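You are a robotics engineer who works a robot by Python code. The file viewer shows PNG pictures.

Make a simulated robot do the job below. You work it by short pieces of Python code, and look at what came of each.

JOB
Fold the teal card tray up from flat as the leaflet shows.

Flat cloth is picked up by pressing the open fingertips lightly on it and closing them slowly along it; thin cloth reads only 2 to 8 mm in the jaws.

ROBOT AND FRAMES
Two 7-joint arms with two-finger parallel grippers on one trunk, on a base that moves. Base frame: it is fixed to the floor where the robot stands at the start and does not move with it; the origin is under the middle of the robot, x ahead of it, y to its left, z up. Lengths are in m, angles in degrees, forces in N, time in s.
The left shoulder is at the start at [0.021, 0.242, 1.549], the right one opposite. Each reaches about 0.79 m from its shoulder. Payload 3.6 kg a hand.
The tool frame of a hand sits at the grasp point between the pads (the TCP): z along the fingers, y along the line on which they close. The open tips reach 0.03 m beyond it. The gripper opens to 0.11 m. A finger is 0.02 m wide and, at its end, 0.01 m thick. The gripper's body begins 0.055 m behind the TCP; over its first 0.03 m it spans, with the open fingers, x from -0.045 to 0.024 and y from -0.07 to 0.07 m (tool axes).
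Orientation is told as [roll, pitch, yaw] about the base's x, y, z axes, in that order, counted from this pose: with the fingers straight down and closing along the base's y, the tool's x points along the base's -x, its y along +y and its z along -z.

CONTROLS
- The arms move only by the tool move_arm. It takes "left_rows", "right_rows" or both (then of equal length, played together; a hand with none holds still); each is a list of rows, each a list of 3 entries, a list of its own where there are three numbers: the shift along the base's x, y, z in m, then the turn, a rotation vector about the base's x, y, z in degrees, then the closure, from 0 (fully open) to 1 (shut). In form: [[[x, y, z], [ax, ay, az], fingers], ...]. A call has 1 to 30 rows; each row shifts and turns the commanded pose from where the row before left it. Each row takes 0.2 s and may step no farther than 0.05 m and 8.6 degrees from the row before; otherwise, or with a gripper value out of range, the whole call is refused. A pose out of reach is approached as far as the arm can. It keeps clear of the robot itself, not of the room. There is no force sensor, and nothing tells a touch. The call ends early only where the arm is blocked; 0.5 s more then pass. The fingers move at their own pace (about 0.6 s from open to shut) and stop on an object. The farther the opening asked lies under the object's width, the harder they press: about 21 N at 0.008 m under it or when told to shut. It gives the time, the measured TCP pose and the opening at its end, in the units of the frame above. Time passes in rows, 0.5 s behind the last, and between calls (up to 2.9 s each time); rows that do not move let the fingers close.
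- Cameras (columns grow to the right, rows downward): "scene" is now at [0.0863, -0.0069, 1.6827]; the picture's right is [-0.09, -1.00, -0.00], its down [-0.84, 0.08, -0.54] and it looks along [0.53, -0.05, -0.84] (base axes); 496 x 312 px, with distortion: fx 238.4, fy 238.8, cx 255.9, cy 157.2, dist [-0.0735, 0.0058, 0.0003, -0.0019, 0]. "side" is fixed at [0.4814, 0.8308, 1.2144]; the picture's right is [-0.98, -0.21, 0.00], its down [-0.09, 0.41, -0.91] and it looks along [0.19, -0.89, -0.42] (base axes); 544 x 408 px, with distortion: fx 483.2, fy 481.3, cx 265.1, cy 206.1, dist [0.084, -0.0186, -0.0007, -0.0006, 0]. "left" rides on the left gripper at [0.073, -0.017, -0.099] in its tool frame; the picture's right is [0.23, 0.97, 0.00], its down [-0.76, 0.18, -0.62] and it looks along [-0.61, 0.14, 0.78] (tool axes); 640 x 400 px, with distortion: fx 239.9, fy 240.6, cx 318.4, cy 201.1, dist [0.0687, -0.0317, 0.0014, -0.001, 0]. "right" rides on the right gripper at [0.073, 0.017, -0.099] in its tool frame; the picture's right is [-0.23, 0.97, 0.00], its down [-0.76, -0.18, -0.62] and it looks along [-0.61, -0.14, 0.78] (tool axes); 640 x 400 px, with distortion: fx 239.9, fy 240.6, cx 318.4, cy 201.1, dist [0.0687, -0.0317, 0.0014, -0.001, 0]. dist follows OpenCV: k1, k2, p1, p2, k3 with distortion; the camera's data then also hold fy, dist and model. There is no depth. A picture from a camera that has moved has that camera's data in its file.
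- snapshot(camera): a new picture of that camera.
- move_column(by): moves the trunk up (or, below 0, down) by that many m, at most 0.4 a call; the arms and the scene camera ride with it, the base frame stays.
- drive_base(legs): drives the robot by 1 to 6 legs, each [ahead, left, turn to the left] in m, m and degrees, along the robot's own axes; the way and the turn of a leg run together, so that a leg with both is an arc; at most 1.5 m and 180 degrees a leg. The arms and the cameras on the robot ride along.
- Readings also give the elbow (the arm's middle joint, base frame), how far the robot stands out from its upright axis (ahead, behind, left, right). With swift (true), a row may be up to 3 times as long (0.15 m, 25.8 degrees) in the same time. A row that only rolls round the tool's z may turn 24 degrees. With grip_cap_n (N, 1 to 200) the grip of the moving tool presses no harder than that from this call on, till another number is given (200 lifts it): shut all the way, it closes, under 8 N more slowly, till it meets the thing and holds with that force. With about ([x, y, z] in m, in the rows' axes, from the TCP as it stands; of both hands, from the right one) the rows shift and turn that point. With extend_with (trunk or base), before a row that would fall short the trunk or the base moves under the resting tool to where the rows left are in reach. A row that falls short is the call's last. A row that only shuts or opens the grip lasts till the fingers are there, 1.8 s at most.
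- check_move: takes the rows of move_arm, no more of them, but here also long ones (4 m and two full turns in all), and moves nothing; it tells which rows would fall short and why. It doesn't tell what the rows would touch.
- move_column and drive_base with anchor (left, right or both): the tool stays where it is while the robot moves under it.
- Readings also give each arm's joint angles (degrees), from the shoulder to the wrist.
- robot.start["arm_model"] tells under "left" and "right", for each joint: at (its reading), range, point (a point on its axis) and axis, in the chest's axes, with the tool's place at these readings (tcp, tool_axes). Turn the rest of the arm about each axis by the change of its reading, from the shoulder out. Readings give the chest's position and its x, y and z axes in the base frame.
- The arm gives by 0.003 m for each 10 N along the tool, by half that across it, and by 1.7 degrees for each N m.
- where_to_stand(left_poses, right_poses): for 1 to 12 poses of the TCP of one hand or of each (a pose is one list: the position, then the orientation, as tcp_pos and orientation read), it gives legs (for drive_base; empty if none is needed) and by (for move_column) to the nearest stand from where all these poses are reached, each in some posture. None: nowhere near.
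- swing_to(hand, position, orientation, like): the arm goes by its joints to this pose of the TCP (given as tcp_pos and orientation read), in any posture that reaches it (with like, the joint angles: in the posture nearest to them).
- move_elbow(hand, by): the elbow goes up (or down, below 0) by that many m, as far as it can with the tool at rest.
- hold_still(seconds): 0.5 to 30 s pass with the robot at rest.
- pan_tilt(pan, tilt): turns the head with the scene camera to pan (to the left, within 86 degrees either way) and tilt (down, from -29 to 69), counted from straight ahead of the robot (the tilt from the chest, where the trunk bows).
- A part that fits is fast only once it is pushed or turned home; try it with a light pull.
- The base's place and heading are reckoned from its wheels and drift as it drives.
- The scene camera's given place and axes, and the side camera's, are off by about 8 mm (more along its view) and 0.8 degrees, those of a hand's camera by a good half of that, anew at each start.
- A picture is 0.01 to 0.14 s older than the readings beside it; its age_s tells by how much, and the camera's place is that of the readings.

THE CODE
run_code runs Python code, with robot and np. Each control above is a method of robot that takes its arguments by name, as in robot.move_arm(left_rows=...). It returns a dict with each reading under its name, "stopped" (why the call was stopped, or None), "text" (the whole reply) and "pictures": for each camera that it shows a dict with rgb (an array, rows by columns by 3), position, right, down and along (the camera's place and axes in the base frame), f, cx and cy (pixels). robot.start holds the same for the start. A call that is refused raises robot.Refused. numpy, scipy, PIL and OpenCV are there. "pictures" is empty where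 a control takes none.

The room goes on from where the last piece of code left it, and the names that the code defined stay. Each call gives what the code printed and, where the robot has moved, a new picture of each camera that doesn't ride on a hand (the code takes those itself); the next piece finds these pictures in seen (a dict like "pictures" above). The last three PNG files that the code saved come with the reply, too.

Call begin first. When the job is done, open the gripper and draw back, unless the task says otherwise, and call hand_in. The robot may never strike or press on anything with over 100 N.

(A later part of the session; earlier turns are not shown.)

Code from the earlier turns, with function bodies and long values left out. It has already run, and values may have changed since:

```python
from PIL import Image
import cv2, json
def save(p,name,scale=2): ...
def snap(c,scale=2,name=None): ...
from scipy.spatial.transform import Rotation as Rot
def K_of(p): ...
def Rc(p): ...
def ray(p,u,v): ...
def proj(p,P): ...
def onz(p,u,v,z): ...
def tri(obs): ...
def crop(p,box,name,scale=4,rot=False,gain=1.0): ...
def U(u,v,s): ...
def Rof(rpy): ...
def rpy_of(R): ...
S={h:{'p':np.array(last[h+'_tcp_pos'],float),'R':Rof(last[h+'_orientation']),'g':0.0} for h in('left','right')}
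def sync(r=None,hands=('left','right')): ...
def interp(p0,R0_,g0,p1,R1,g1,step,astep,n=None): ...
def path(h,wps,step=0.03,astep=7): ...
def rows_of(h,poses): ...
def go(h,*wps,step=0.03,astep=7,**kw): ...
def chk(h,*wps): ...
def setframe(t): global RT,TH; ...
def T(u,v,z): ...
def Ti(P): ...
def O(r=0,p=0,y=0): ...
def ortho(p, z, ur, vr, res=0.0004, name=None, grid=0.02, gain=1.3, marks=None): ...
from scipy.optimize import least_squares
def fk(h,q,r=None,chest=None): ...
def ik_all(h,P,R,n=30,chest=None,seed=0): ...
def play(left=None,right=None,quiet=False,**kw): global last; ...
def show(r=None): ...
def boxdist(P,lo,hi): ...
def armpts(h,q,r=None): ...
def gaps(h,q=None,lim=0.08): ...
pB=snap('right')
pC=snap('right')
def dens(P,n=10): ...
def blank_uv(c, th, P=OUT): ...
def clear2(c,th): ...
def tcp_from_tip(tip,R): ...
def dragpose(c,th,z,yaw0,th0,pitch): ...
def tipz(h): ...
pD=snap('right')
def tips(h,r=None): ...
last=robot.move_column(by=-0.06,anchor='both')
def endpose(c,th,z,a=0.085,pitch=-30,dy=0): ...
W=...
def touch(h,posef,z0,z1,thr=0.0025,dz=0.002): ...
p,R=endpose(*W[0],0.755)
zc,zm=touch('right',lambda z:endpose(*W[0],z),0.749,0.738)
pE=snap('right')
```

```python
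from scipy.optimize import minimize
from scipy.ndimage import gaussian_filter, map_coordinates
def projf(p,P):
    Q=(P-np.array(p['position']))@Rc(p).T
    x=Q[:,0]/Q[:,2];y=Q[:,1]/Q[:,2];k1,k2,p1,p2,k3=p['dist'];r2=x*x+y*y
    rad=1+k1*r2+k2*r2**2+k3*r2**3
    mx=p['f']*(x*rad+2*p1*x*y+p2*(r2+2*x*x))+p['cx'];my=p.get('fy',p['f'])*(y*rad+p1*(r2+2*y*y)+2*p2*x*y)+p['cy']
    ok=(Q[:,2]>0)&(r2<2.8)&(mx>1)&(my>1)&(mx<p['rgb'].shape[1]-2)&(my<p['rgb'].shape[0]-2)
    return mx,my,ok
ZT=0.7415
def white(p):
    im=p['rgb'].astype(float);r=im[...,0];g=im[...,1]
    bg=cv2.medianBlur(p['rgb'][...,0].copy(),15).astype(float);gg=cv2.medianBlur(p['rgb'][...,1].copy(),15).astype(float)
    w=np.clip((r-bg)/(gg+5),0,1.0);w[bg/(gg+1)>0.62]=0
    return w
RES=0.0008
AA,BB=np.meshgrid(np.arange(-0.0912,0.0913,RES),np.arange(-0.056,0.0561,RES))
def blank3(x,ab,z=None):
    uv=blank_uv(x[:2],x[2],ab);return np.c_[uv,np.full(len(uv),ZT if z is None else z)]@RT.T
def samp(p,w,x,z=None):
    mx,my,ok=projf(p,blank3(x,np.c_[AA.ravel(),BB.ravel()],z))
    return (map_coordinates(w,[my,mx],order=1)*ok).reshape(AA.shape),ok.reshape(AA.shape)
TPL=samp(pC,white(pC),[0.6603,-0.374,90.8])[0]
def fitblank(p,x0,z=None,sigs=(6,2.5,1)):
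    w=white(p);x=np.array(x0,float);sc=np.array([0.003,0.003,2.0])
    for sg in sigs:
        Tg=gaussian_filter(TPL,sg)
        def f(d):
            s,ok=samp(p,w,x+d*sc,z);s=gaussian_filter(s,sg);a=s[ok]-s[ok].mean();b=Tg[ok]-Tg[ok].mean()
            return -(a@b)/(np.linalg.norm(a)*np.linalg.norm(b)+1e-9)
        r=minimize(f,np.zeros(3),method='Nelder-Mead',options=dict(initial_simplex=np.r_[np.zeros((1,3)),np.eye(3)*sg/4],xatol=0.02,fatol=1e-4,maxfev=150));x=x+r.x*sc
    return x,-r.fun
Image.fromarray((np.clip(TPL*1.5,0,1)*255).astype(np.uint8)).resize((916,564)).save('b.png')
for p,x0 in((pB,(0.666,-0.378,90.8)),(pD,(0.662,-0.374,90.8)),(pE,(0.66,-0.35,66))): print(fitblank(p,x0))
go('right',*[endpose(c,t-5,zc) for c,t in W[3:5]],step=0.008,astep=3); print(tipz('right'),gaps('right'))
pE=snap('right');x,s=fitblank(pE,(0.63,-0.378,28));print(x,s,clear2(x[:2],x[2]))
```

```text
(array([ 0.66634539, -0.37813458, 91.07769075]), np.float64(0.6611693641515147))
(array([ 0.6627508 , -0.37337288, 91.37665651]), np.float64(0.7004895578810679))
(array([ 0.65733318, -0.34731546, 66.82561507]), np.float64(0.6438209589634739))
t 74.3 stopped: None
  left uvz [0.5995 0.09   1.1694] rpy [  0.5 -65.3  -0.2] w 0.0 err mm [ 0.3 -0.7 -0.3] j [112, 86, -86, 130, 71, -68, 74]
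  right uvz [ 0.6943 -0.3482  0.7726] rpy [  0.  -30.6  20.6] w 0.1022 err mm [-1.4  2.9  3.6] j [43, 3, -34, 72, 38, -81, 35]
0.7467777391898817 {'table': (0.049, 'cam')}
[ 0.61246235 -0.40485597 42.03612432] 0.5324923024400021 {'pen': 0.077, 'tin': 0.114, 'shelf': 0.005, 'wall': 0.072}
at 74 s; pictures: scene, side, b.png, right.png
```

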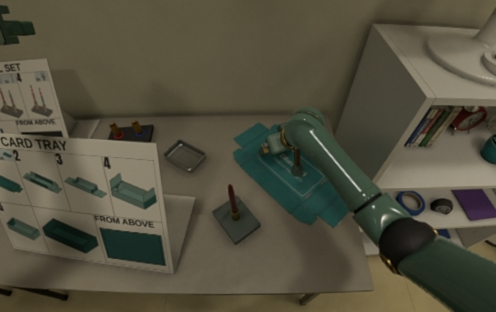

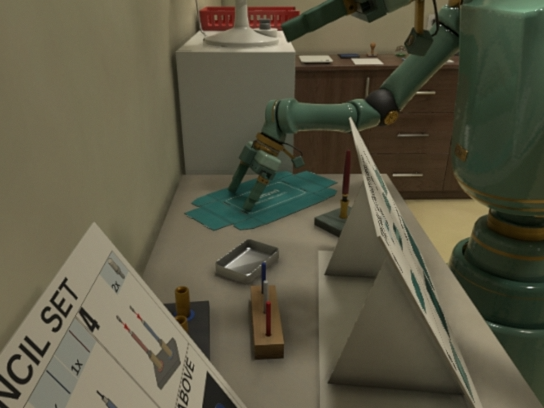

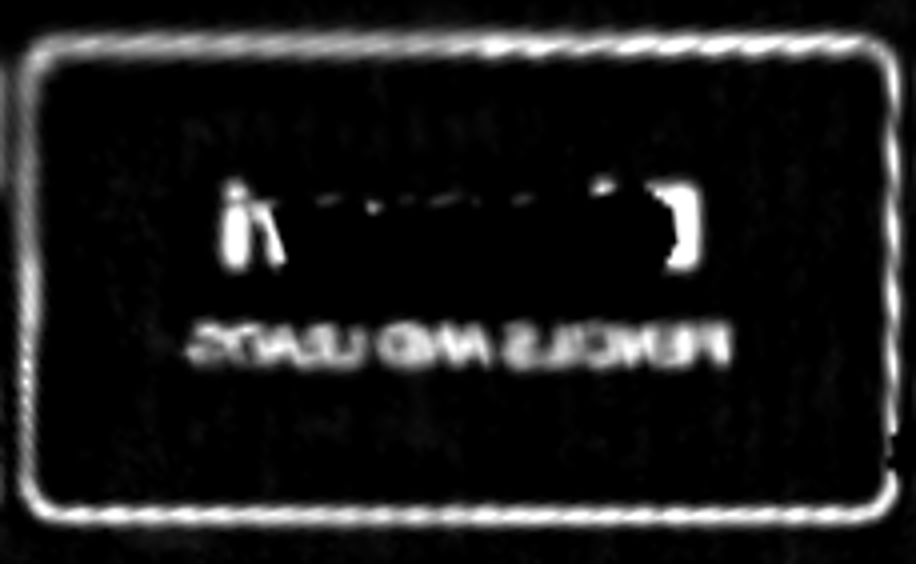

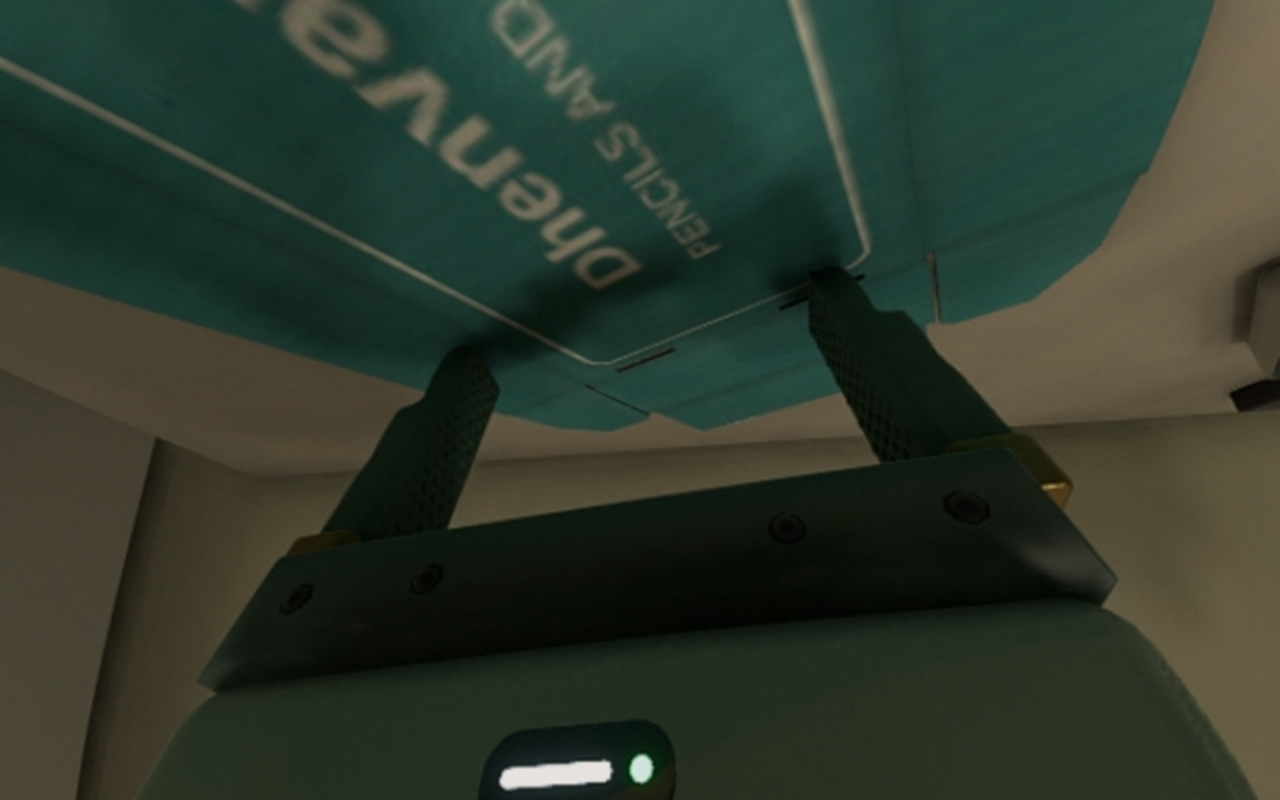

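```python
def white(p):
    im=p['rgb'].astype(float);r=im[...,0];g=im[...,1]
    gg=cv2.medianBlur(p['rgb'][...,1].copy(),41).astype(float)
    w=(r-0.55*g)/(gg+8)
    w[g<0.6*gg]=0
    return np.clip(w,0,0.8)
TPL=samp(pC,white(pC),[0.6603,-0.374,90.8])[0]
Image.fromarray((np.clip(TPL*1.3,0,1)*255).astype(np.uint8)).resize((916,564)).save('b.png')
go('right',(S['right']['p']+[0,0,0.04],None,0.05),quiet=True)
c0,t0=(0.612,-0.405),42
go('right',endpose(c0,t0,0.80,a=-0.085,pitch=-15)); print(gaps('right'))
pE=snap('right');x,s=fitblank(pE,(*c0,t0));print(x,s)
ortho(pE,ZT,(0.40,0.86),(-0.62,-0.16),0.0005,'a.png');
```

```text
t 77.2 stopped: None
  left uvz [0.5996 0.091  1.1683] rpy [  0.5 -65.3  -0.2] w 0.0 err mm [ 0.4  0.3 -1.4] j [112, 86, -86, 130, 71, -68, 74]
  right uvz [ 0.5441 -0.4649  0.8293] rpy [ -0.3 -15.1  42.2] w 0.1046 err mm [1.  2.2 0.3] j [27, 22, -23, 113, 80, -131, 39]
{'shelf': (0.029, 'body'), 'fan': (0.068, 'fore')}
[ 0.63764997 -0.3759374  41.67189185] 0.9584023369362448
at 77 s; pictures: scene, side, b.png, right.png, a.png
```

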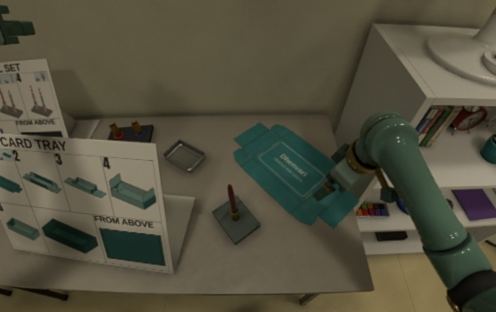

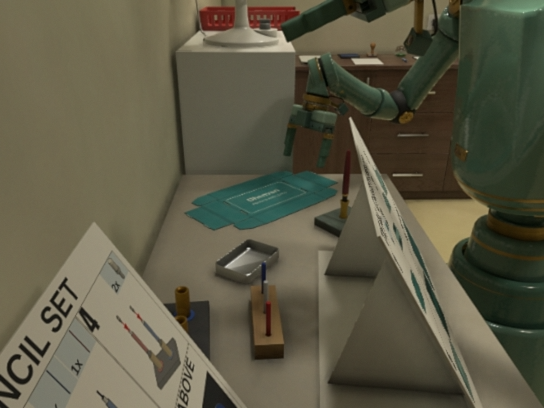

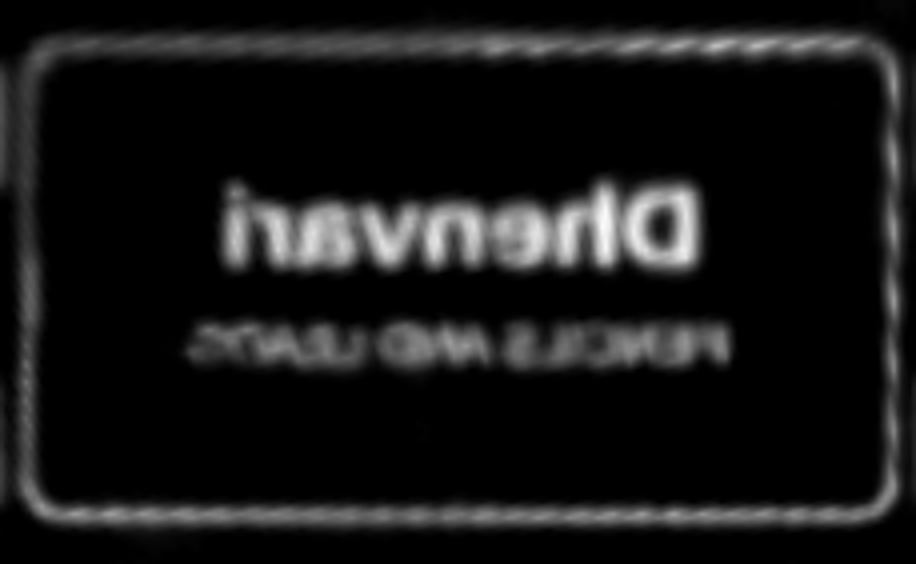

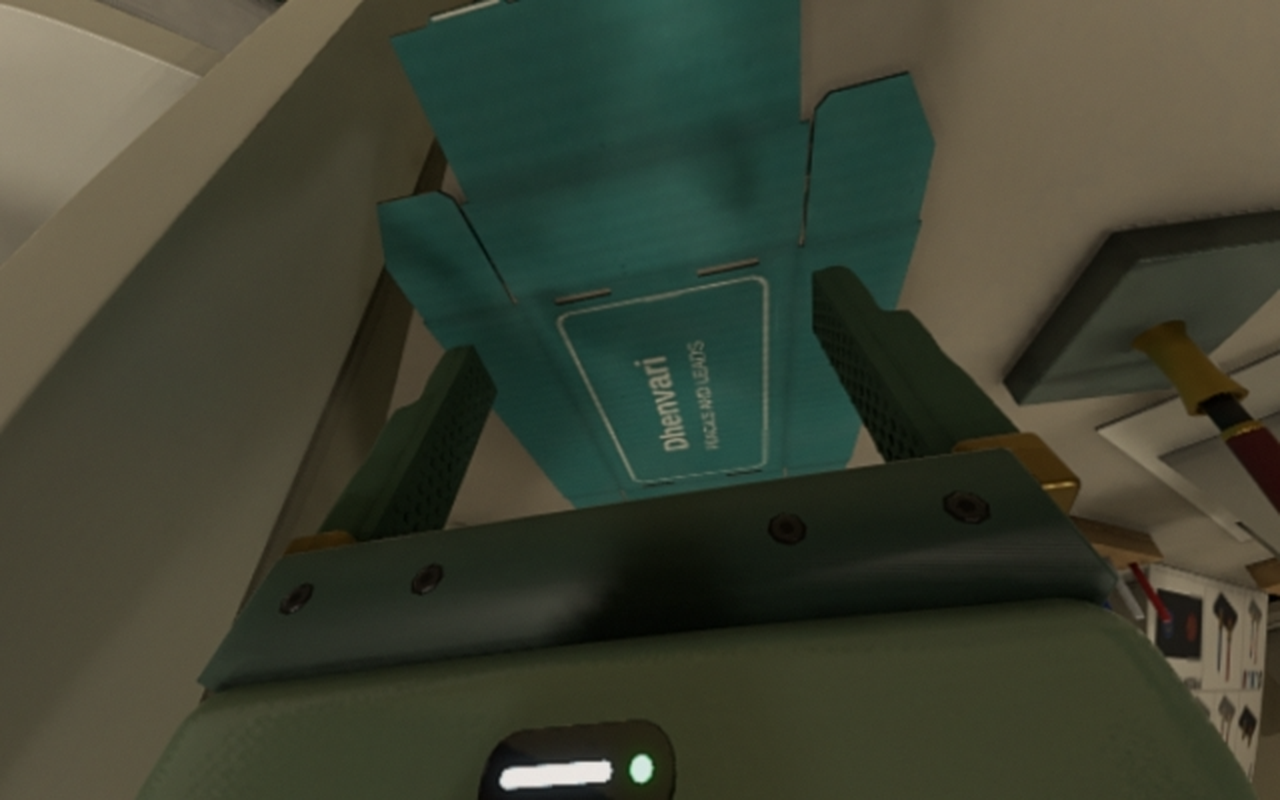

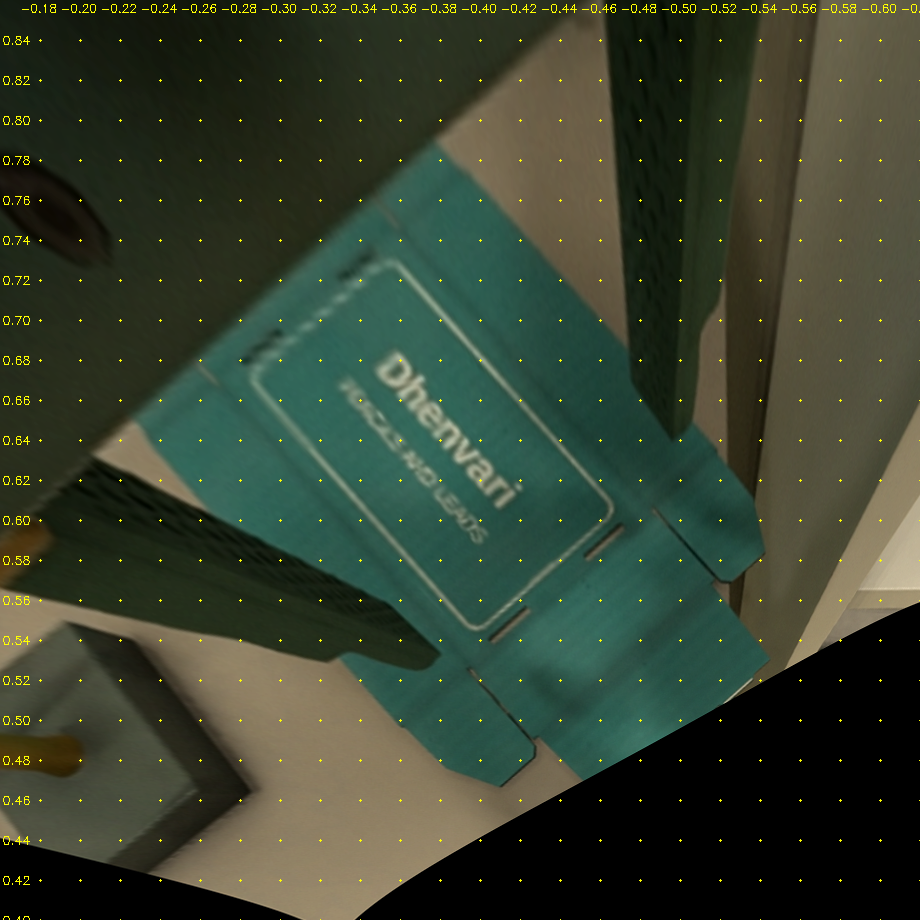

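```python
def drag(x0,wps,a=-0.088,pitch=-15,g=0.07,lift=0.055,dy=0,press=0.003,h='right'):
    zc=0.742+0.01*np.sin(np.radians(abs(pitch)))-press
    f=lambda x,z:endpose(x[:2],x[2],z,a=a,pitch=pitch,dy=dy)
    p,R=f(x0,zc+0.03);go(h,(p,R,g),quiet=True)
    go(h,f(x0,zc+0.008),f(x0,zc),step=0.006,quiet=True);print('press mm',round((tipz(h)-zc)*1000,1))
    go(h,*[f(w,zc) for w in wps],step=0.008,astep=3,quiet=True);print('press mm',round((tipz(h)-zc)*1000,1),gaps(h))
    go(h,f(wps[-1],zc+0.01),step=0.005,quiet=True);go(h,f(wps[-1],zc+lift),quiet=True)
    p=snap(h);x,s=fitblank(p,wps[-1]);print('blank',x.round(4),round(s,2),clear2(x[:2],x[2]));return x,p
x,pE=drag(x,[(0.625,-0.383,25),(0.605,-0.40,8)])
```

```text
press mm 2.1
press mm 2.5 {'penbase': (0.075, 'body'), 'table': (0.067, 'body')}
blank [ 0.6117 -0.4029  9.2114] 0.95 {'pen': 0.036, 'tin': 0.16, 'shelf': 0.058, 'wall': 0.053}
at 84 s; pictures: scene, side, right.png
```

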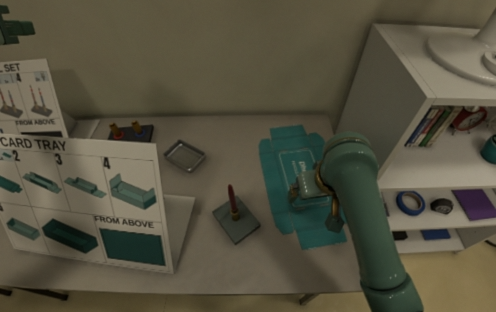

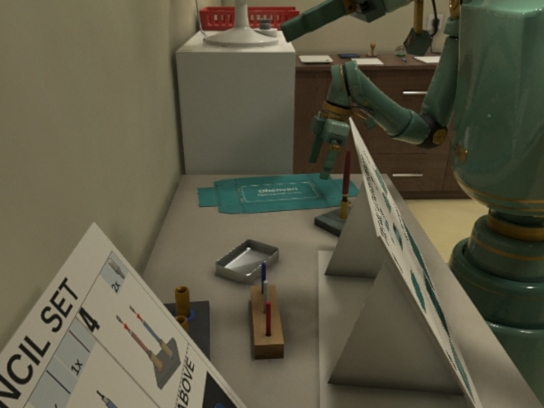

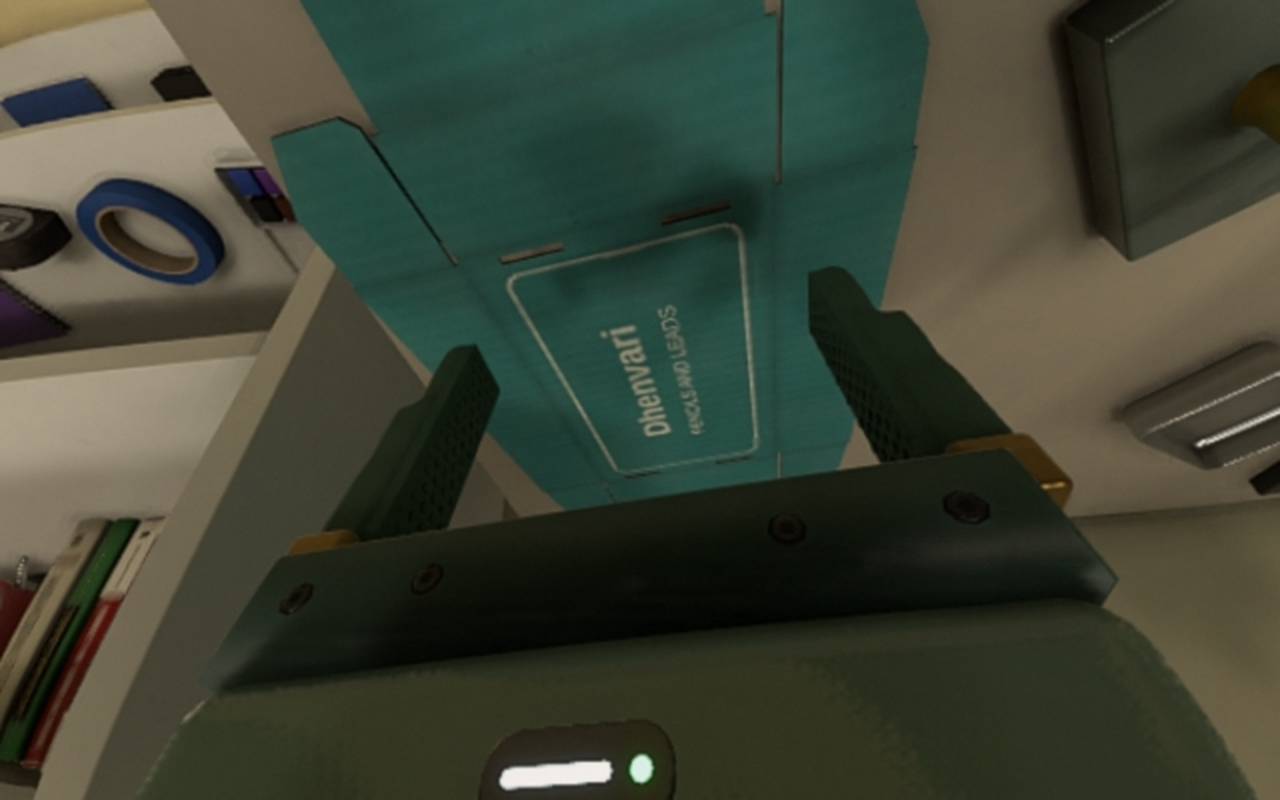

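```python
x,pE=drag(x,[(0.585,-0.418,-1),(0.50,-0.435,-1)])
last=robot.drive_base(legs=[[-0.16,0,0]]); sync(); show()
last=robot.drive_base(legs=[[0,-0.17,0]],anchor='right'); sync(); show(); print(last['robot x, y, heading'],Ti(last['chest position']),gaps('left'),gaps('right'))
```

```text
press mm 3.6
press mm 2.9 {'table': (0.067, 'body')}
blank [ 0.5033 -0.4342 -0.92  ] 0.97 {'pen': 0.045, 'tin': 0.215, 'shelf': 0.034, 'wall': 0.167}
t 93.1 stopped: None
  left uvz [0.4409 0.0882 1.1674] rpy [  0.5 -65.1  -0.4] w 0.0 err mm [0. 0. 0.] j [112, 86, -86, 130, 71, -69, 74]
  right uvz [ 0.2415 -0.4327  0.8236] rpy [ -0.1 -14.7  -1.2] w 0.1021 err mm [0. 0. 0.] j [-3, -1, -21, 139, 49, -149, 76]
t 94.1 stopped: None
  left uvz [0.4419 0.0749 1.1681] rpy [  0.5 -65.1  -0.4] w 0.0 err mm [0. 0. 0.] j [112, 86, -86, 130, 71, -69, 74]
  right uvz [ 0.241  -0.4324  0.8239] rpy [ -0.1 -14.7  -1.2] w 0.1021 err mm [0. 0. 0.] j [-3, -3, -24, 138, 47, -149, 77]
[-0.0079, -0.3065, 12.3] [-0.01852771 -0.29463514  1.1685    ] {} {}
at 94 s; pictures: scene, side, right.png
```

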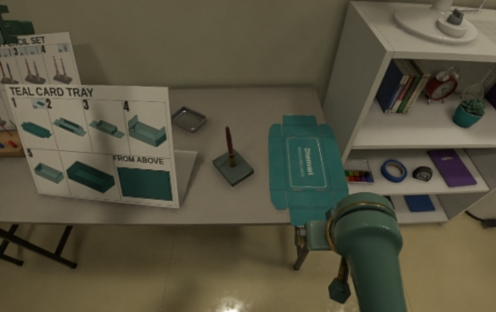

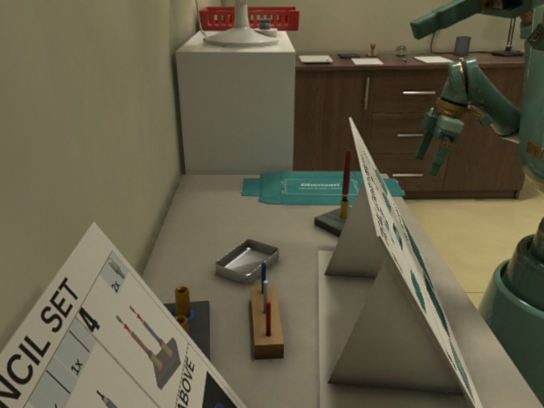

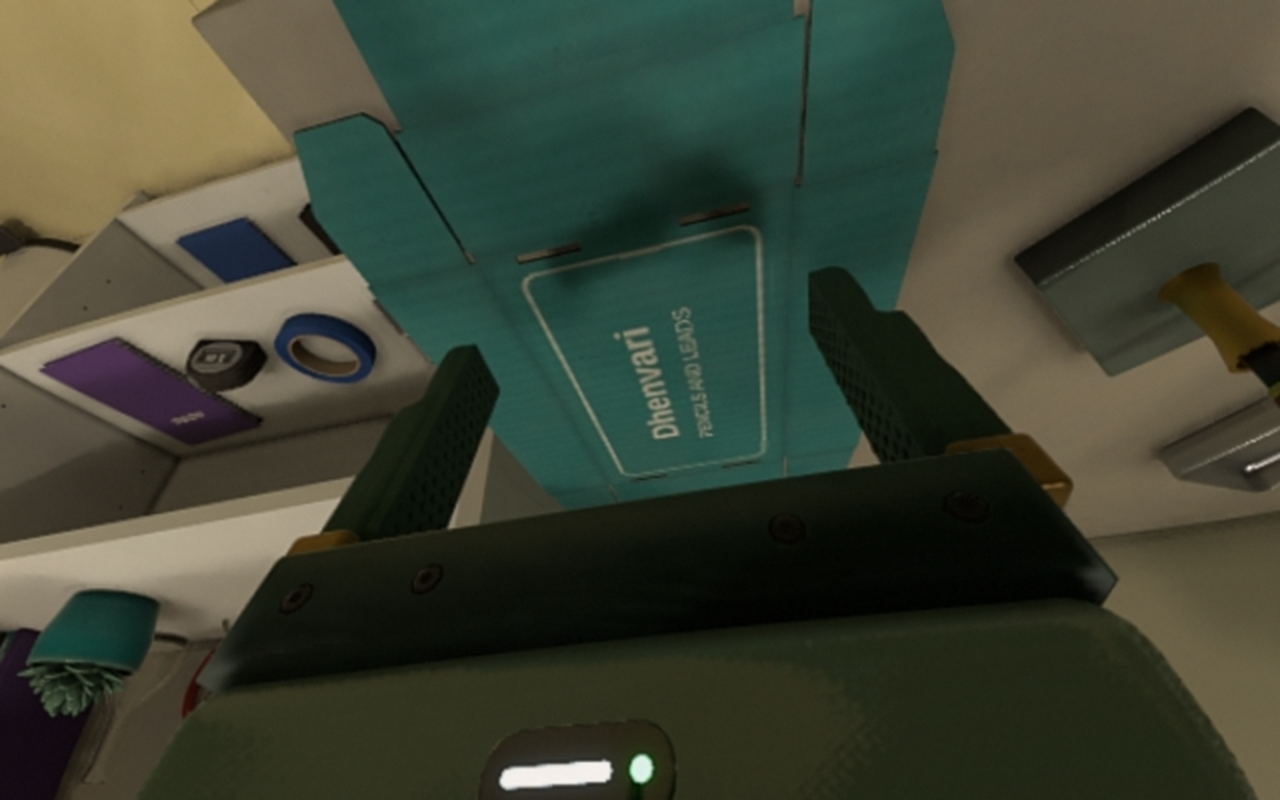

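```python
last=robot.drive_base(legs=[[0,-0.18,0.4]]); sync(); show(); print(last['robot x, y, heading'],Ti(last['chest position']),gaps('left'),gaps('right'))
go('right',(T(0.30,-0.64,0.90),O(0,-25,25),0.0))
go('left',(T(0.44,-0.30,1.10),O(0,-45,-10),0.0),(T(0.40,-0.36,0.98),O(0,-20,-10))); print(gaps('left'),gaps('right'),Ti(last['left_elbow']))
pL=snap('left');print(fitblank(pL,x))
```

```text
t 96.2 stopped: None
  left uvz [ 0.4385 -0.106   1.1685] rpy [  0.4 -65.2  -0.1] w 0.0 err mm [0. 0. 0.] j [112, 86, -86, 130, 71, -69, 74]
  right uvz [ 0.2425 -0.6146  0.8231] rpy [ -0.1 -14.6  -0.9] w 0.1021 err mm [0. 0. 0.] j [-3, -3, -24, 138, 47, -149, 77]
[0.0278, -0.4811, 12.6] [-0.01857575 -0.47770342  1.1692    ] {} {}
t 98.7 stopped: None
  left uvz [ 0.4386 -0.1062  1.1685] rpy [  0.4 -65.2  -0.1] w 0.0 err mm [ 0.1 -0.2  0. ] j [112, 86, -86, 130, 71, -68, 74]
  right uvz [ 0.2993 -0.6421  0.9012] rpy [  0.1 -25.2  25.2] w 0.1101 err mm [-0.7 -2.1  1.2] j [33, 43, -42, 143, 81, -123, 83]
t 102.1 stopped: None
  left uvz [ 0.3996 -0.3596  0.9811] rpy [  0.  -20.1  -9.9] w 0.1101 err mm [-0.4  0.4  1.1] j [107, 37, -100, 119, 100, -92, 102]
  right uvz [ 0.299  -0.6422  0.901 ] rpy [  0.2 -25.1  25.1] w 0.1101 err mm [-1.  -2.2  1. ] j [33, 42, -41, 143, 81, -124, 83]
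{} {} [ 0.26645414 -0.06988879  1.1929    ]
(array([ 0.50514547, -0.43796152, -1.93769164]), np.float64(0.9560416672651))
at 102 s; pictures: scene, side, left.png
```

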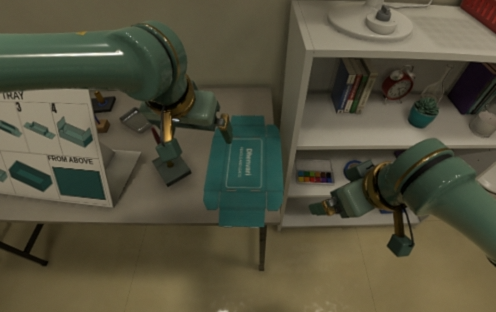

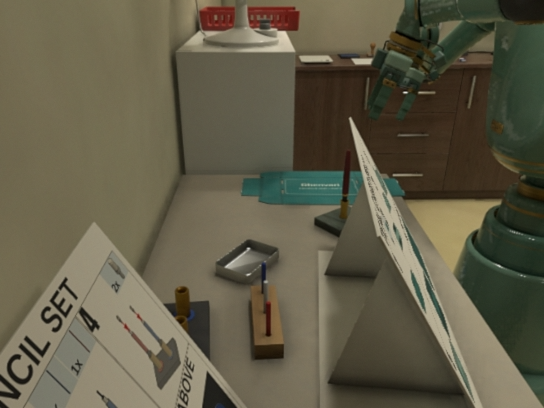

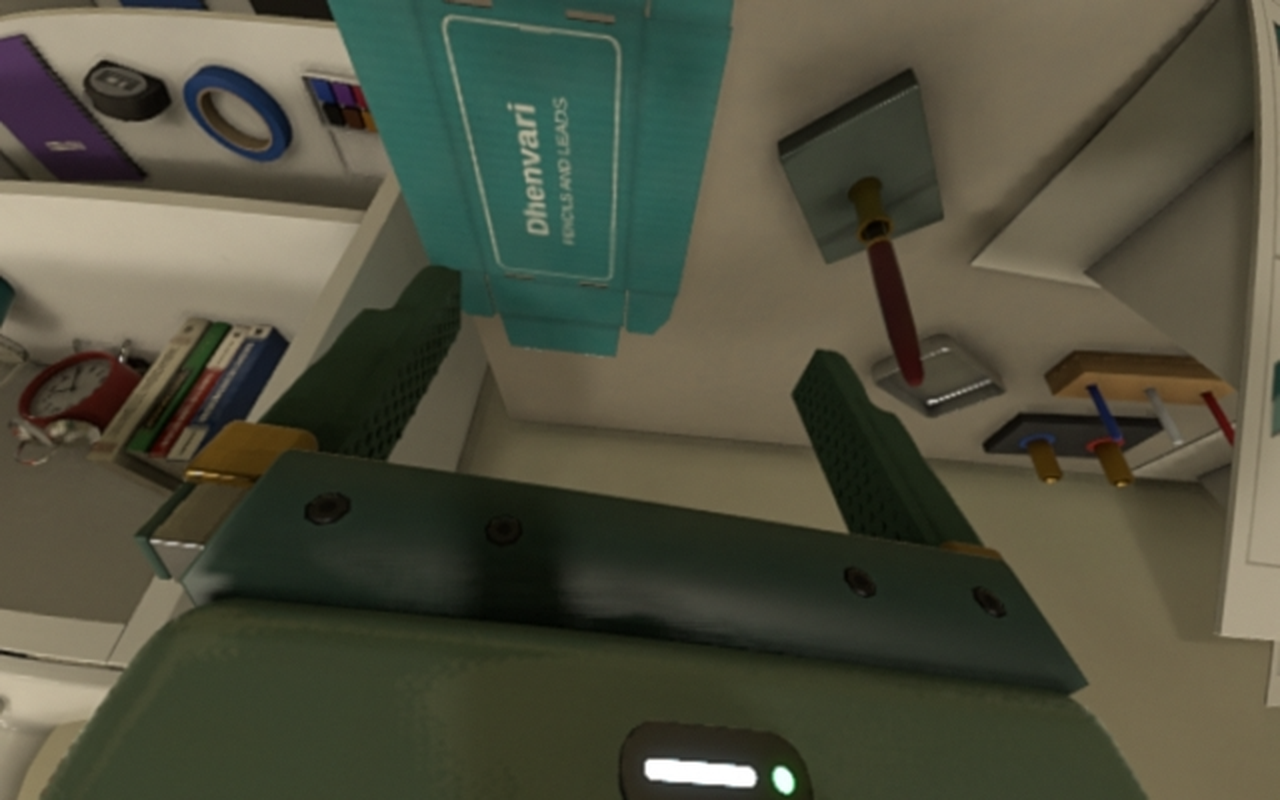

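```python
CO={'left':np.array([0.073,-0.017,-0.099]),'right':np.array([0.073,0.017,-0.099])}
def viewpose(h,tgt,dist,R,off=17.5):
    s=1 if h=='left' else -1
    d=np.array([-np.tan(np.radians(off)),0.07*s,1.0]);d=R@(d/np.linalg.norm(d))
    return (T(*tgt)-dist*d-R@CO[h],R)
def shot(h):
    r=robot.snapshot(camera=h);p=dict(r['pictures'][h]);p['hand']=h;p['tcp']=np.array(last[h+'_tcp_pos']);p['Rt']=Rof(last[h+'_orientation']);p['cmd']=(S[h]['p'].copy(),S[h]['R'].copy());return p
CAL=[];tg=(0.505,-0.436,0.742)
for d,rpy in((0.25,(0,-10,-10)),(0.2,(0,-15,-40)),(0.24,(0,0,25)),(0.2,(0,-25,10)),(0.28,(-12,-8,-65)),(0.19,(0,5,0))):
    p,R=viewpose('left',tg,d,O(*rpy))
    go('left',(p,R),quiet=True);CAL.append(shot('left'));xx,s=fitblank(CAL[-1],x);CAL[-1]['x']=xx;print(Ti(p).round(3),xx.round(4),round(s,2),gaps('left'))
go('left',(T(0.33,-0.33,0.95),O(0,-20,-20)))
```

```text
[ 0.479 -0.431  0.878] [ 0.5058 -0.4372 -1.9202] 0.97 {}
[ 0.499 -0.426  0.834] [ 0.5062 -0.4379 -1.628 ] 0.96 {'leaflet': (0.049, 'upper')}
[ 0.505 -0.435  0.871] [ 0.5035 -0.4364 -1.7404] 0.97 {'shelf': (0.06, 'body')}
[ 0.478 -0.437  0.83 ] [ 0.5062 -0.4349 -1.9884] 0.96 {}
[ 0.521 -0.391  0.903] [ 0.5047 -0.4383 -1.601 ] 0.98 {'pen': (0.072, 'cam')}
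[ 0.528 -0.432  0.822] [ 0.5054 -0.4375 -1.6805] 0.94 {'shelf': (0.053, 'body')}
t 116.6 stopped: None
  left uvz [ 0.3299 -0.3312  0.9509] rpy [ -0. -20. -20.] w 0.1101 err mm [-0.1 -1.2  0.9] j [114, 45, -114, 136, 90, -79, 99]
  right uvz [ 0.2989 -0.6421  0.9009] rpy [  0.1 -25.2  25. ] w 0.1101 err mm [-1.1 -2.1  0.9] j [33, 42, -41, 143, 81, -124, 83]
at 117 s; pictures: scene, side
```

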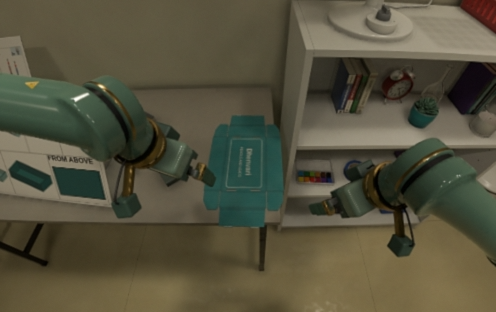

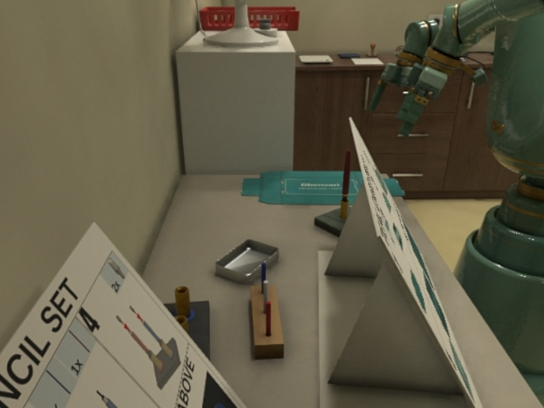

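```python
go('left',(T(0.37,-0.22,1.0),O(0,-20,-10)));print(gaps('left'))
go('right',(T(0.42,-0.50,0.90),O(0,-20,20)),quiet=True)
for d,rpy in((0.25,(0,-10,10)),(0.2,(0,-15,40)),(0.22,(0,0,-25)),(0.2,(0,-25,-10)),(0.26,(12,-8,65)),(0.19,(0,5,0))):
    p,R=viewpose('right',tg,d,O(*rpy))
    go('right',(p,R),quiet=True);CAL.append(shot('right'));xx,s=fitblank(CAL[-1],x);CAL[-1]['x']=xx;print(Ti(p).round(3),xx.round(4),round(s,2),gaps('right'))
```

```text
t 117.9 stopped: None
  left uvz [ 0.3685 -0.2221  0.9988] rpy [ -0.1 -19.8 -10.2] w 0.1101 err mm [-1.5 -2.1 -1.2] j [122, 64, -113, 130, 103, -84, 82]
  right uvz [ 0.299 -0.642  0.901] rpy [  0.1 -25.2  25. ] w 0.1101 err mm [-1. -2.  1.] j [33, 42, -41, 143, 81, -124, 83]
{'leaflet': (0.049, 'body')}
[ 0.479 -0.441  0.878] [ 0.5044 -0.4359 -0.9987] 0.95 {'shelf': (0.077, 'body')}
[ 0.499 -0.446  0.834] [ 0.5022 -0.4353 -1.1604] 0.96 {'shelf': (0.053, 'body')}
[ 0.51  -0.441  0.852] [ 0.5032 -0.4391 -0.7514] 0.96 {'shelf': (0.073, 'body')}
[ 0.478 -0.435  0.83 ] [ 0.5037 -0.4379 -0.7526] 0.95 {}
[ 0.522 -0.472  0.885] [ 0.4987 -0.4337 -0.3563] 0.95 {'shelf': (0.018, 'fore'), 'fan': (0.027, 'fore')}
STOPPED None ['right hand out of reach, approached as far as the arm can: row 6 (row 6: the arm is stretched; short by 0.003 m and 2.0 degrees)']
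t 132.2 stopped: None
  left uvz [ 0.3682 -0.222   0.9987] rpy [  0.1 -19.8 -10.1] w 0.1101 err mm [-1.8 -2.  -1.3] j [122, 64, -113, 130, 103, -84, 82]
  right uvz [ 0.524 -0.456  0.852] rpy [ 7.1  0.9 28.8] w 0.1101 err mm [ -4.1 -15.6  29.9] j [82, -18, -53, 14, 83, -102, 32]
Traceback (most recent call last):
  File "code32", line 6, in <module>
    go('right',(p,R),quiet=True);CAL.append(shot('right'));xx,s=fitblank(CAL[-1],x);CAL[-1]['x']=xx;print(Ti(p).round(3),xx.round(4),round(s,2),gaps('right'))
    ~~^^^^^^^^^^^^^^^^^^^^^^^^^^
  File "code4", line 48, in go
    return play(**{h:path(h,wps,step,astep)},**kw)
  File "code11", line 15, in play
    print('STOPPED',last['stopped'],odd); show(); sync(hands=tuple(P)); raise RuntimeError('move ended early')
                                                                        ^^^^^^^^^^^^^^^^^^^^^^^^^^^^^^^^^^^^^^
RuntimeError: move ended early
at 132 s; pictures: scene, side
```

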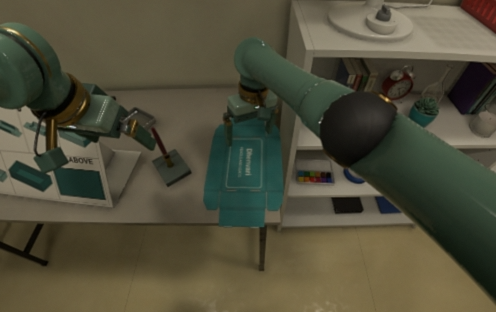

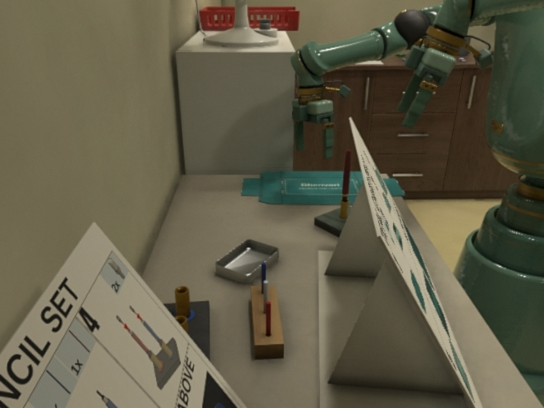

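```python
go('right',(T(0.44,-0.45,0.87),O(0,-15,15)));print(gaps('right'))
CAL.append(shot('right'));CAL[-1]['x']=fitblank(CAL[-1],x)[0]
FE=np.array([(0.082,0.043),(0.082,-0.043),(-0.082,0.043),(-0.082,-0.043),(0.042,-0.011),(-0.04,-0.011),(0.045,0.012),(-0.045,0.012),(0.0,-0.011)])
def corr(p,x):
    w=white(p);out=[]
    da,db=np.meshgrid(np.arange(-11,12)*RES,np.arange(-11,12)*RES)
    for k,(a,b) in enumerate(FE):
        ab=np.c_[a+da.ravel(),b+db.ravel()]
        t=map_coordinates(TPL,[(ab[:,1]-BB[0,0])/RES,(ab[:,0]-AA[0,0])/RES],order=1,mode='nearest');t=t-t.mean()
        if not projf(p,blank3(x,ab))[2].all(): continue
        def f(d):
            mx,my,ok=projf(p,blank3(x,ab+d*0.001));s=map_coordinates(w,[my,mx],order=1);s=s-s.mean()
            return -(s@t)/(np.linalg.norm(s)*np.linalg.norm(t)+1e-9)
        r=minimize(f,[0,0],method='Nelder-Mead',options=dict(initial_simplex=[[0,0],[.7,0],[0,.7]],xatol=0.02))
        if -r.fun>0.75:
            mx,my,ok=projf(p,blank3(x,[(a+r.x[0]*0.001,b+r.x[1]*0.001)]));out.append((k,mx[0],my[0]))
    return out
for p in CAL: p['corr']=corr(p,p['x'])
print([len(p['corr']) for p in CAL])
def adj(p,d,n=np.zeros(6)):
    R=Rc(p);q=dict(p);R2=Rot.from_rotvec(np.radians(d[3:]+n[3:])).as_matrix()@R
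    q['position']=np.array(p['position'])+R.T@(d[:3]+n[:3])*0.001;q['right'],q['down'],q['along']=R2;return q
nv=len(CAL)
def unpack(y): return {'left':y[:6],'right':y[6:12]},y[12:15],y[15],y[16:18],y[18:36].reshape(9,2),y[36:].reshape(nv,6)
def resid(y):
    D,xb,dz,sc,df,N=unpack(y);out=[]
    for p,n in zip(CAL,N):
        q=adj(p,D[p['hand']],n);c=np.array(p['corr']);k=c[:,0].astype(int)
        mx,my,_=projf(q,blank3([0.505+xb[0]*1e-3,-0.437+xb[1]*1e-3,-1.3+xb[2]],FE[k]*(1+sc*0.01)+df[k]*1e-3,0.742+dz*1e-3))
        out+=[(mx-c[:,1])/0.35,(my-c[:,2])/0.35,n/np.array([.8,.8,.8,.15,.15,.15])]
    pr_=np.array([3,3,3,.4,.4,.4])
    return np.concatenate(out+[D['left']/pr_,D['right']/pr_,[dz/0.7],sc/2,df.ravel()/0.3])
sol=least_squares(resid,np.zeros(36+6*nv),loss='soft_l1');D,xb,dz,sc,df,N=unpack(sol.x)
cov=np.linalg.inv(sol.jac.T@sol.jac);sd=np.sqrt(np.diag(cov))
print({k:v.round(2) for k,v in D.items()},xb.round(2),dz,sc,np.sqrt(np.mean(sol.fun**2)));print(sd[:18].round(2));print(N.std(0).round(2))
```

```text
t 133.7 stopped: None
  left uvz [ 0.3685 -0.2219  0.9987] rpy [  0.1 -19.8 -10.1] w 0.1101 err mm [-1.5 -1.9 -1.3] j [122, 64, -113, 130, 103, -84, 82]
  right uvz [ 0.4392 -0.4501  0.8703] rpy [  0.2 -15.3  14.7] w 0.1101 err mm [-0.8 -0.1  0.3] j [57, 0, -55, 86, 74, -126, 88]
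{}
[7, 7, 8, 8, 8, 7, 7, 8, 8, 7, 8, 9]
{'left': array([-2.24, -2.06, -4.5 ,  0.24, -0.43,  0.19]), 'right': array([ 0.28, -1.73, -1.89,  0.36,  0.46, -0.12])} [-2.72 -0.79 -0.04] -0.04448496898719257 [0.90051726 1.32135625] 0.49769268354337026
[1.15 1.12 1.88 0.18 0.3  0.25 1.16 1.12 1.86 0.17 0.3  0.24 0.75 0.64
 0.34 0.65 0.81 0.88]
[0.67 0.26 0.53 0.05 0.23 0.1 ]
at 134 s; pictures: scene, side
```

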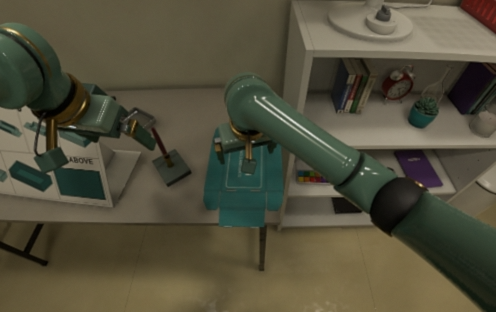

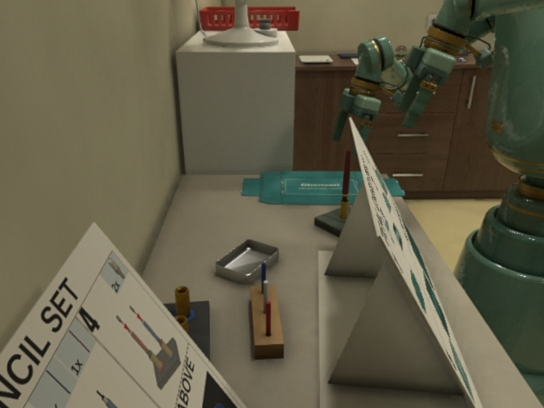

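```python
DC=D
XB=np.array([0.505+xb[0]*1e-3,-0.437+xb[1]*1e-3,-1.3+xb[2]]);ZT=0.742
CALa=[adj(p,D[p['hand']],n) for p,n in zip(CAL,N)]
acc=0;cnt=0
for q in CALa:
    s,ok=samp(q,white(q),XB);acc=acc+s;cnt=cnt+ok
TPL=acc/np.maximum(cnt,1)
def snap(c,scale=2,name=None,rot=False,gain=1.25,save_=True):
    p=dict(robot.snapshot(camera=c)['pictures'][c])
    if c in DC: p=adj(p,DC[c])
    p['hand']=c
    if save_: crop(p,(0,0,p['rgb'].shape[1],p['rgb'].shape[0]),name or c+'.png',scale,rot,gain)
    return p
def orthoB(p,x,ar=(-0.21,0.21),br=(-0.125,0.125),res=0.0003,z=None):
    A,B=np.meshgrid(np.arange(ar[0],ar[1],res),np.arange(br[1],br[0],-res))
    mx,my,ok=projf(p,blank3(x,np.c_[A.ravel(),B.ravel()],z));mx[~ok]=-10
    return cv2.remap(p['rgb'],mx.reshape(A.shape).astype(np.float32),my.reshape(A.shape).astype(np.float32),cv2.INTER_CUBIC)
ims=np.array([orthoB(q,XB).astype(float) for q in CALa])
g=ims[...,1]; ims[g<48]=np.nan
import warnings;warnings.filterwarnings('ignore')
M=np.nan_to_num(np.nanmedian(ims,0));M=np.clip(M*1.7,0,255).astype(np.uint8)
for a in np.arange(-0.2,0.201,0.01):
    c=int(round((a+0.21)/0.0003))
    if round(a*100)%2==0: cv2.putText(M,'%d'%round(a*1000),(c-14,12),0,0.4,(255,255,0),1)
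    for b in np.arange(-0.12,0.121,0.01):
        r=int(round((0.125-b)/0.0003));M[r,c]=(255,255,0)
        if abs(a+0.2)<1e-6: cv2.putText(M,'%d'%round(b*1000),(0,r+4),0,0.35,(255,255,0),1)
Image.fromarray(M).save('a.png')
pF=snap('left',save_=False);ortho(pF,0.74,(0.28,0.72),(-0.62,-0.12),0.0005,'b.png');
```

```text
at 134 s; pictures: a.png, b.png
```

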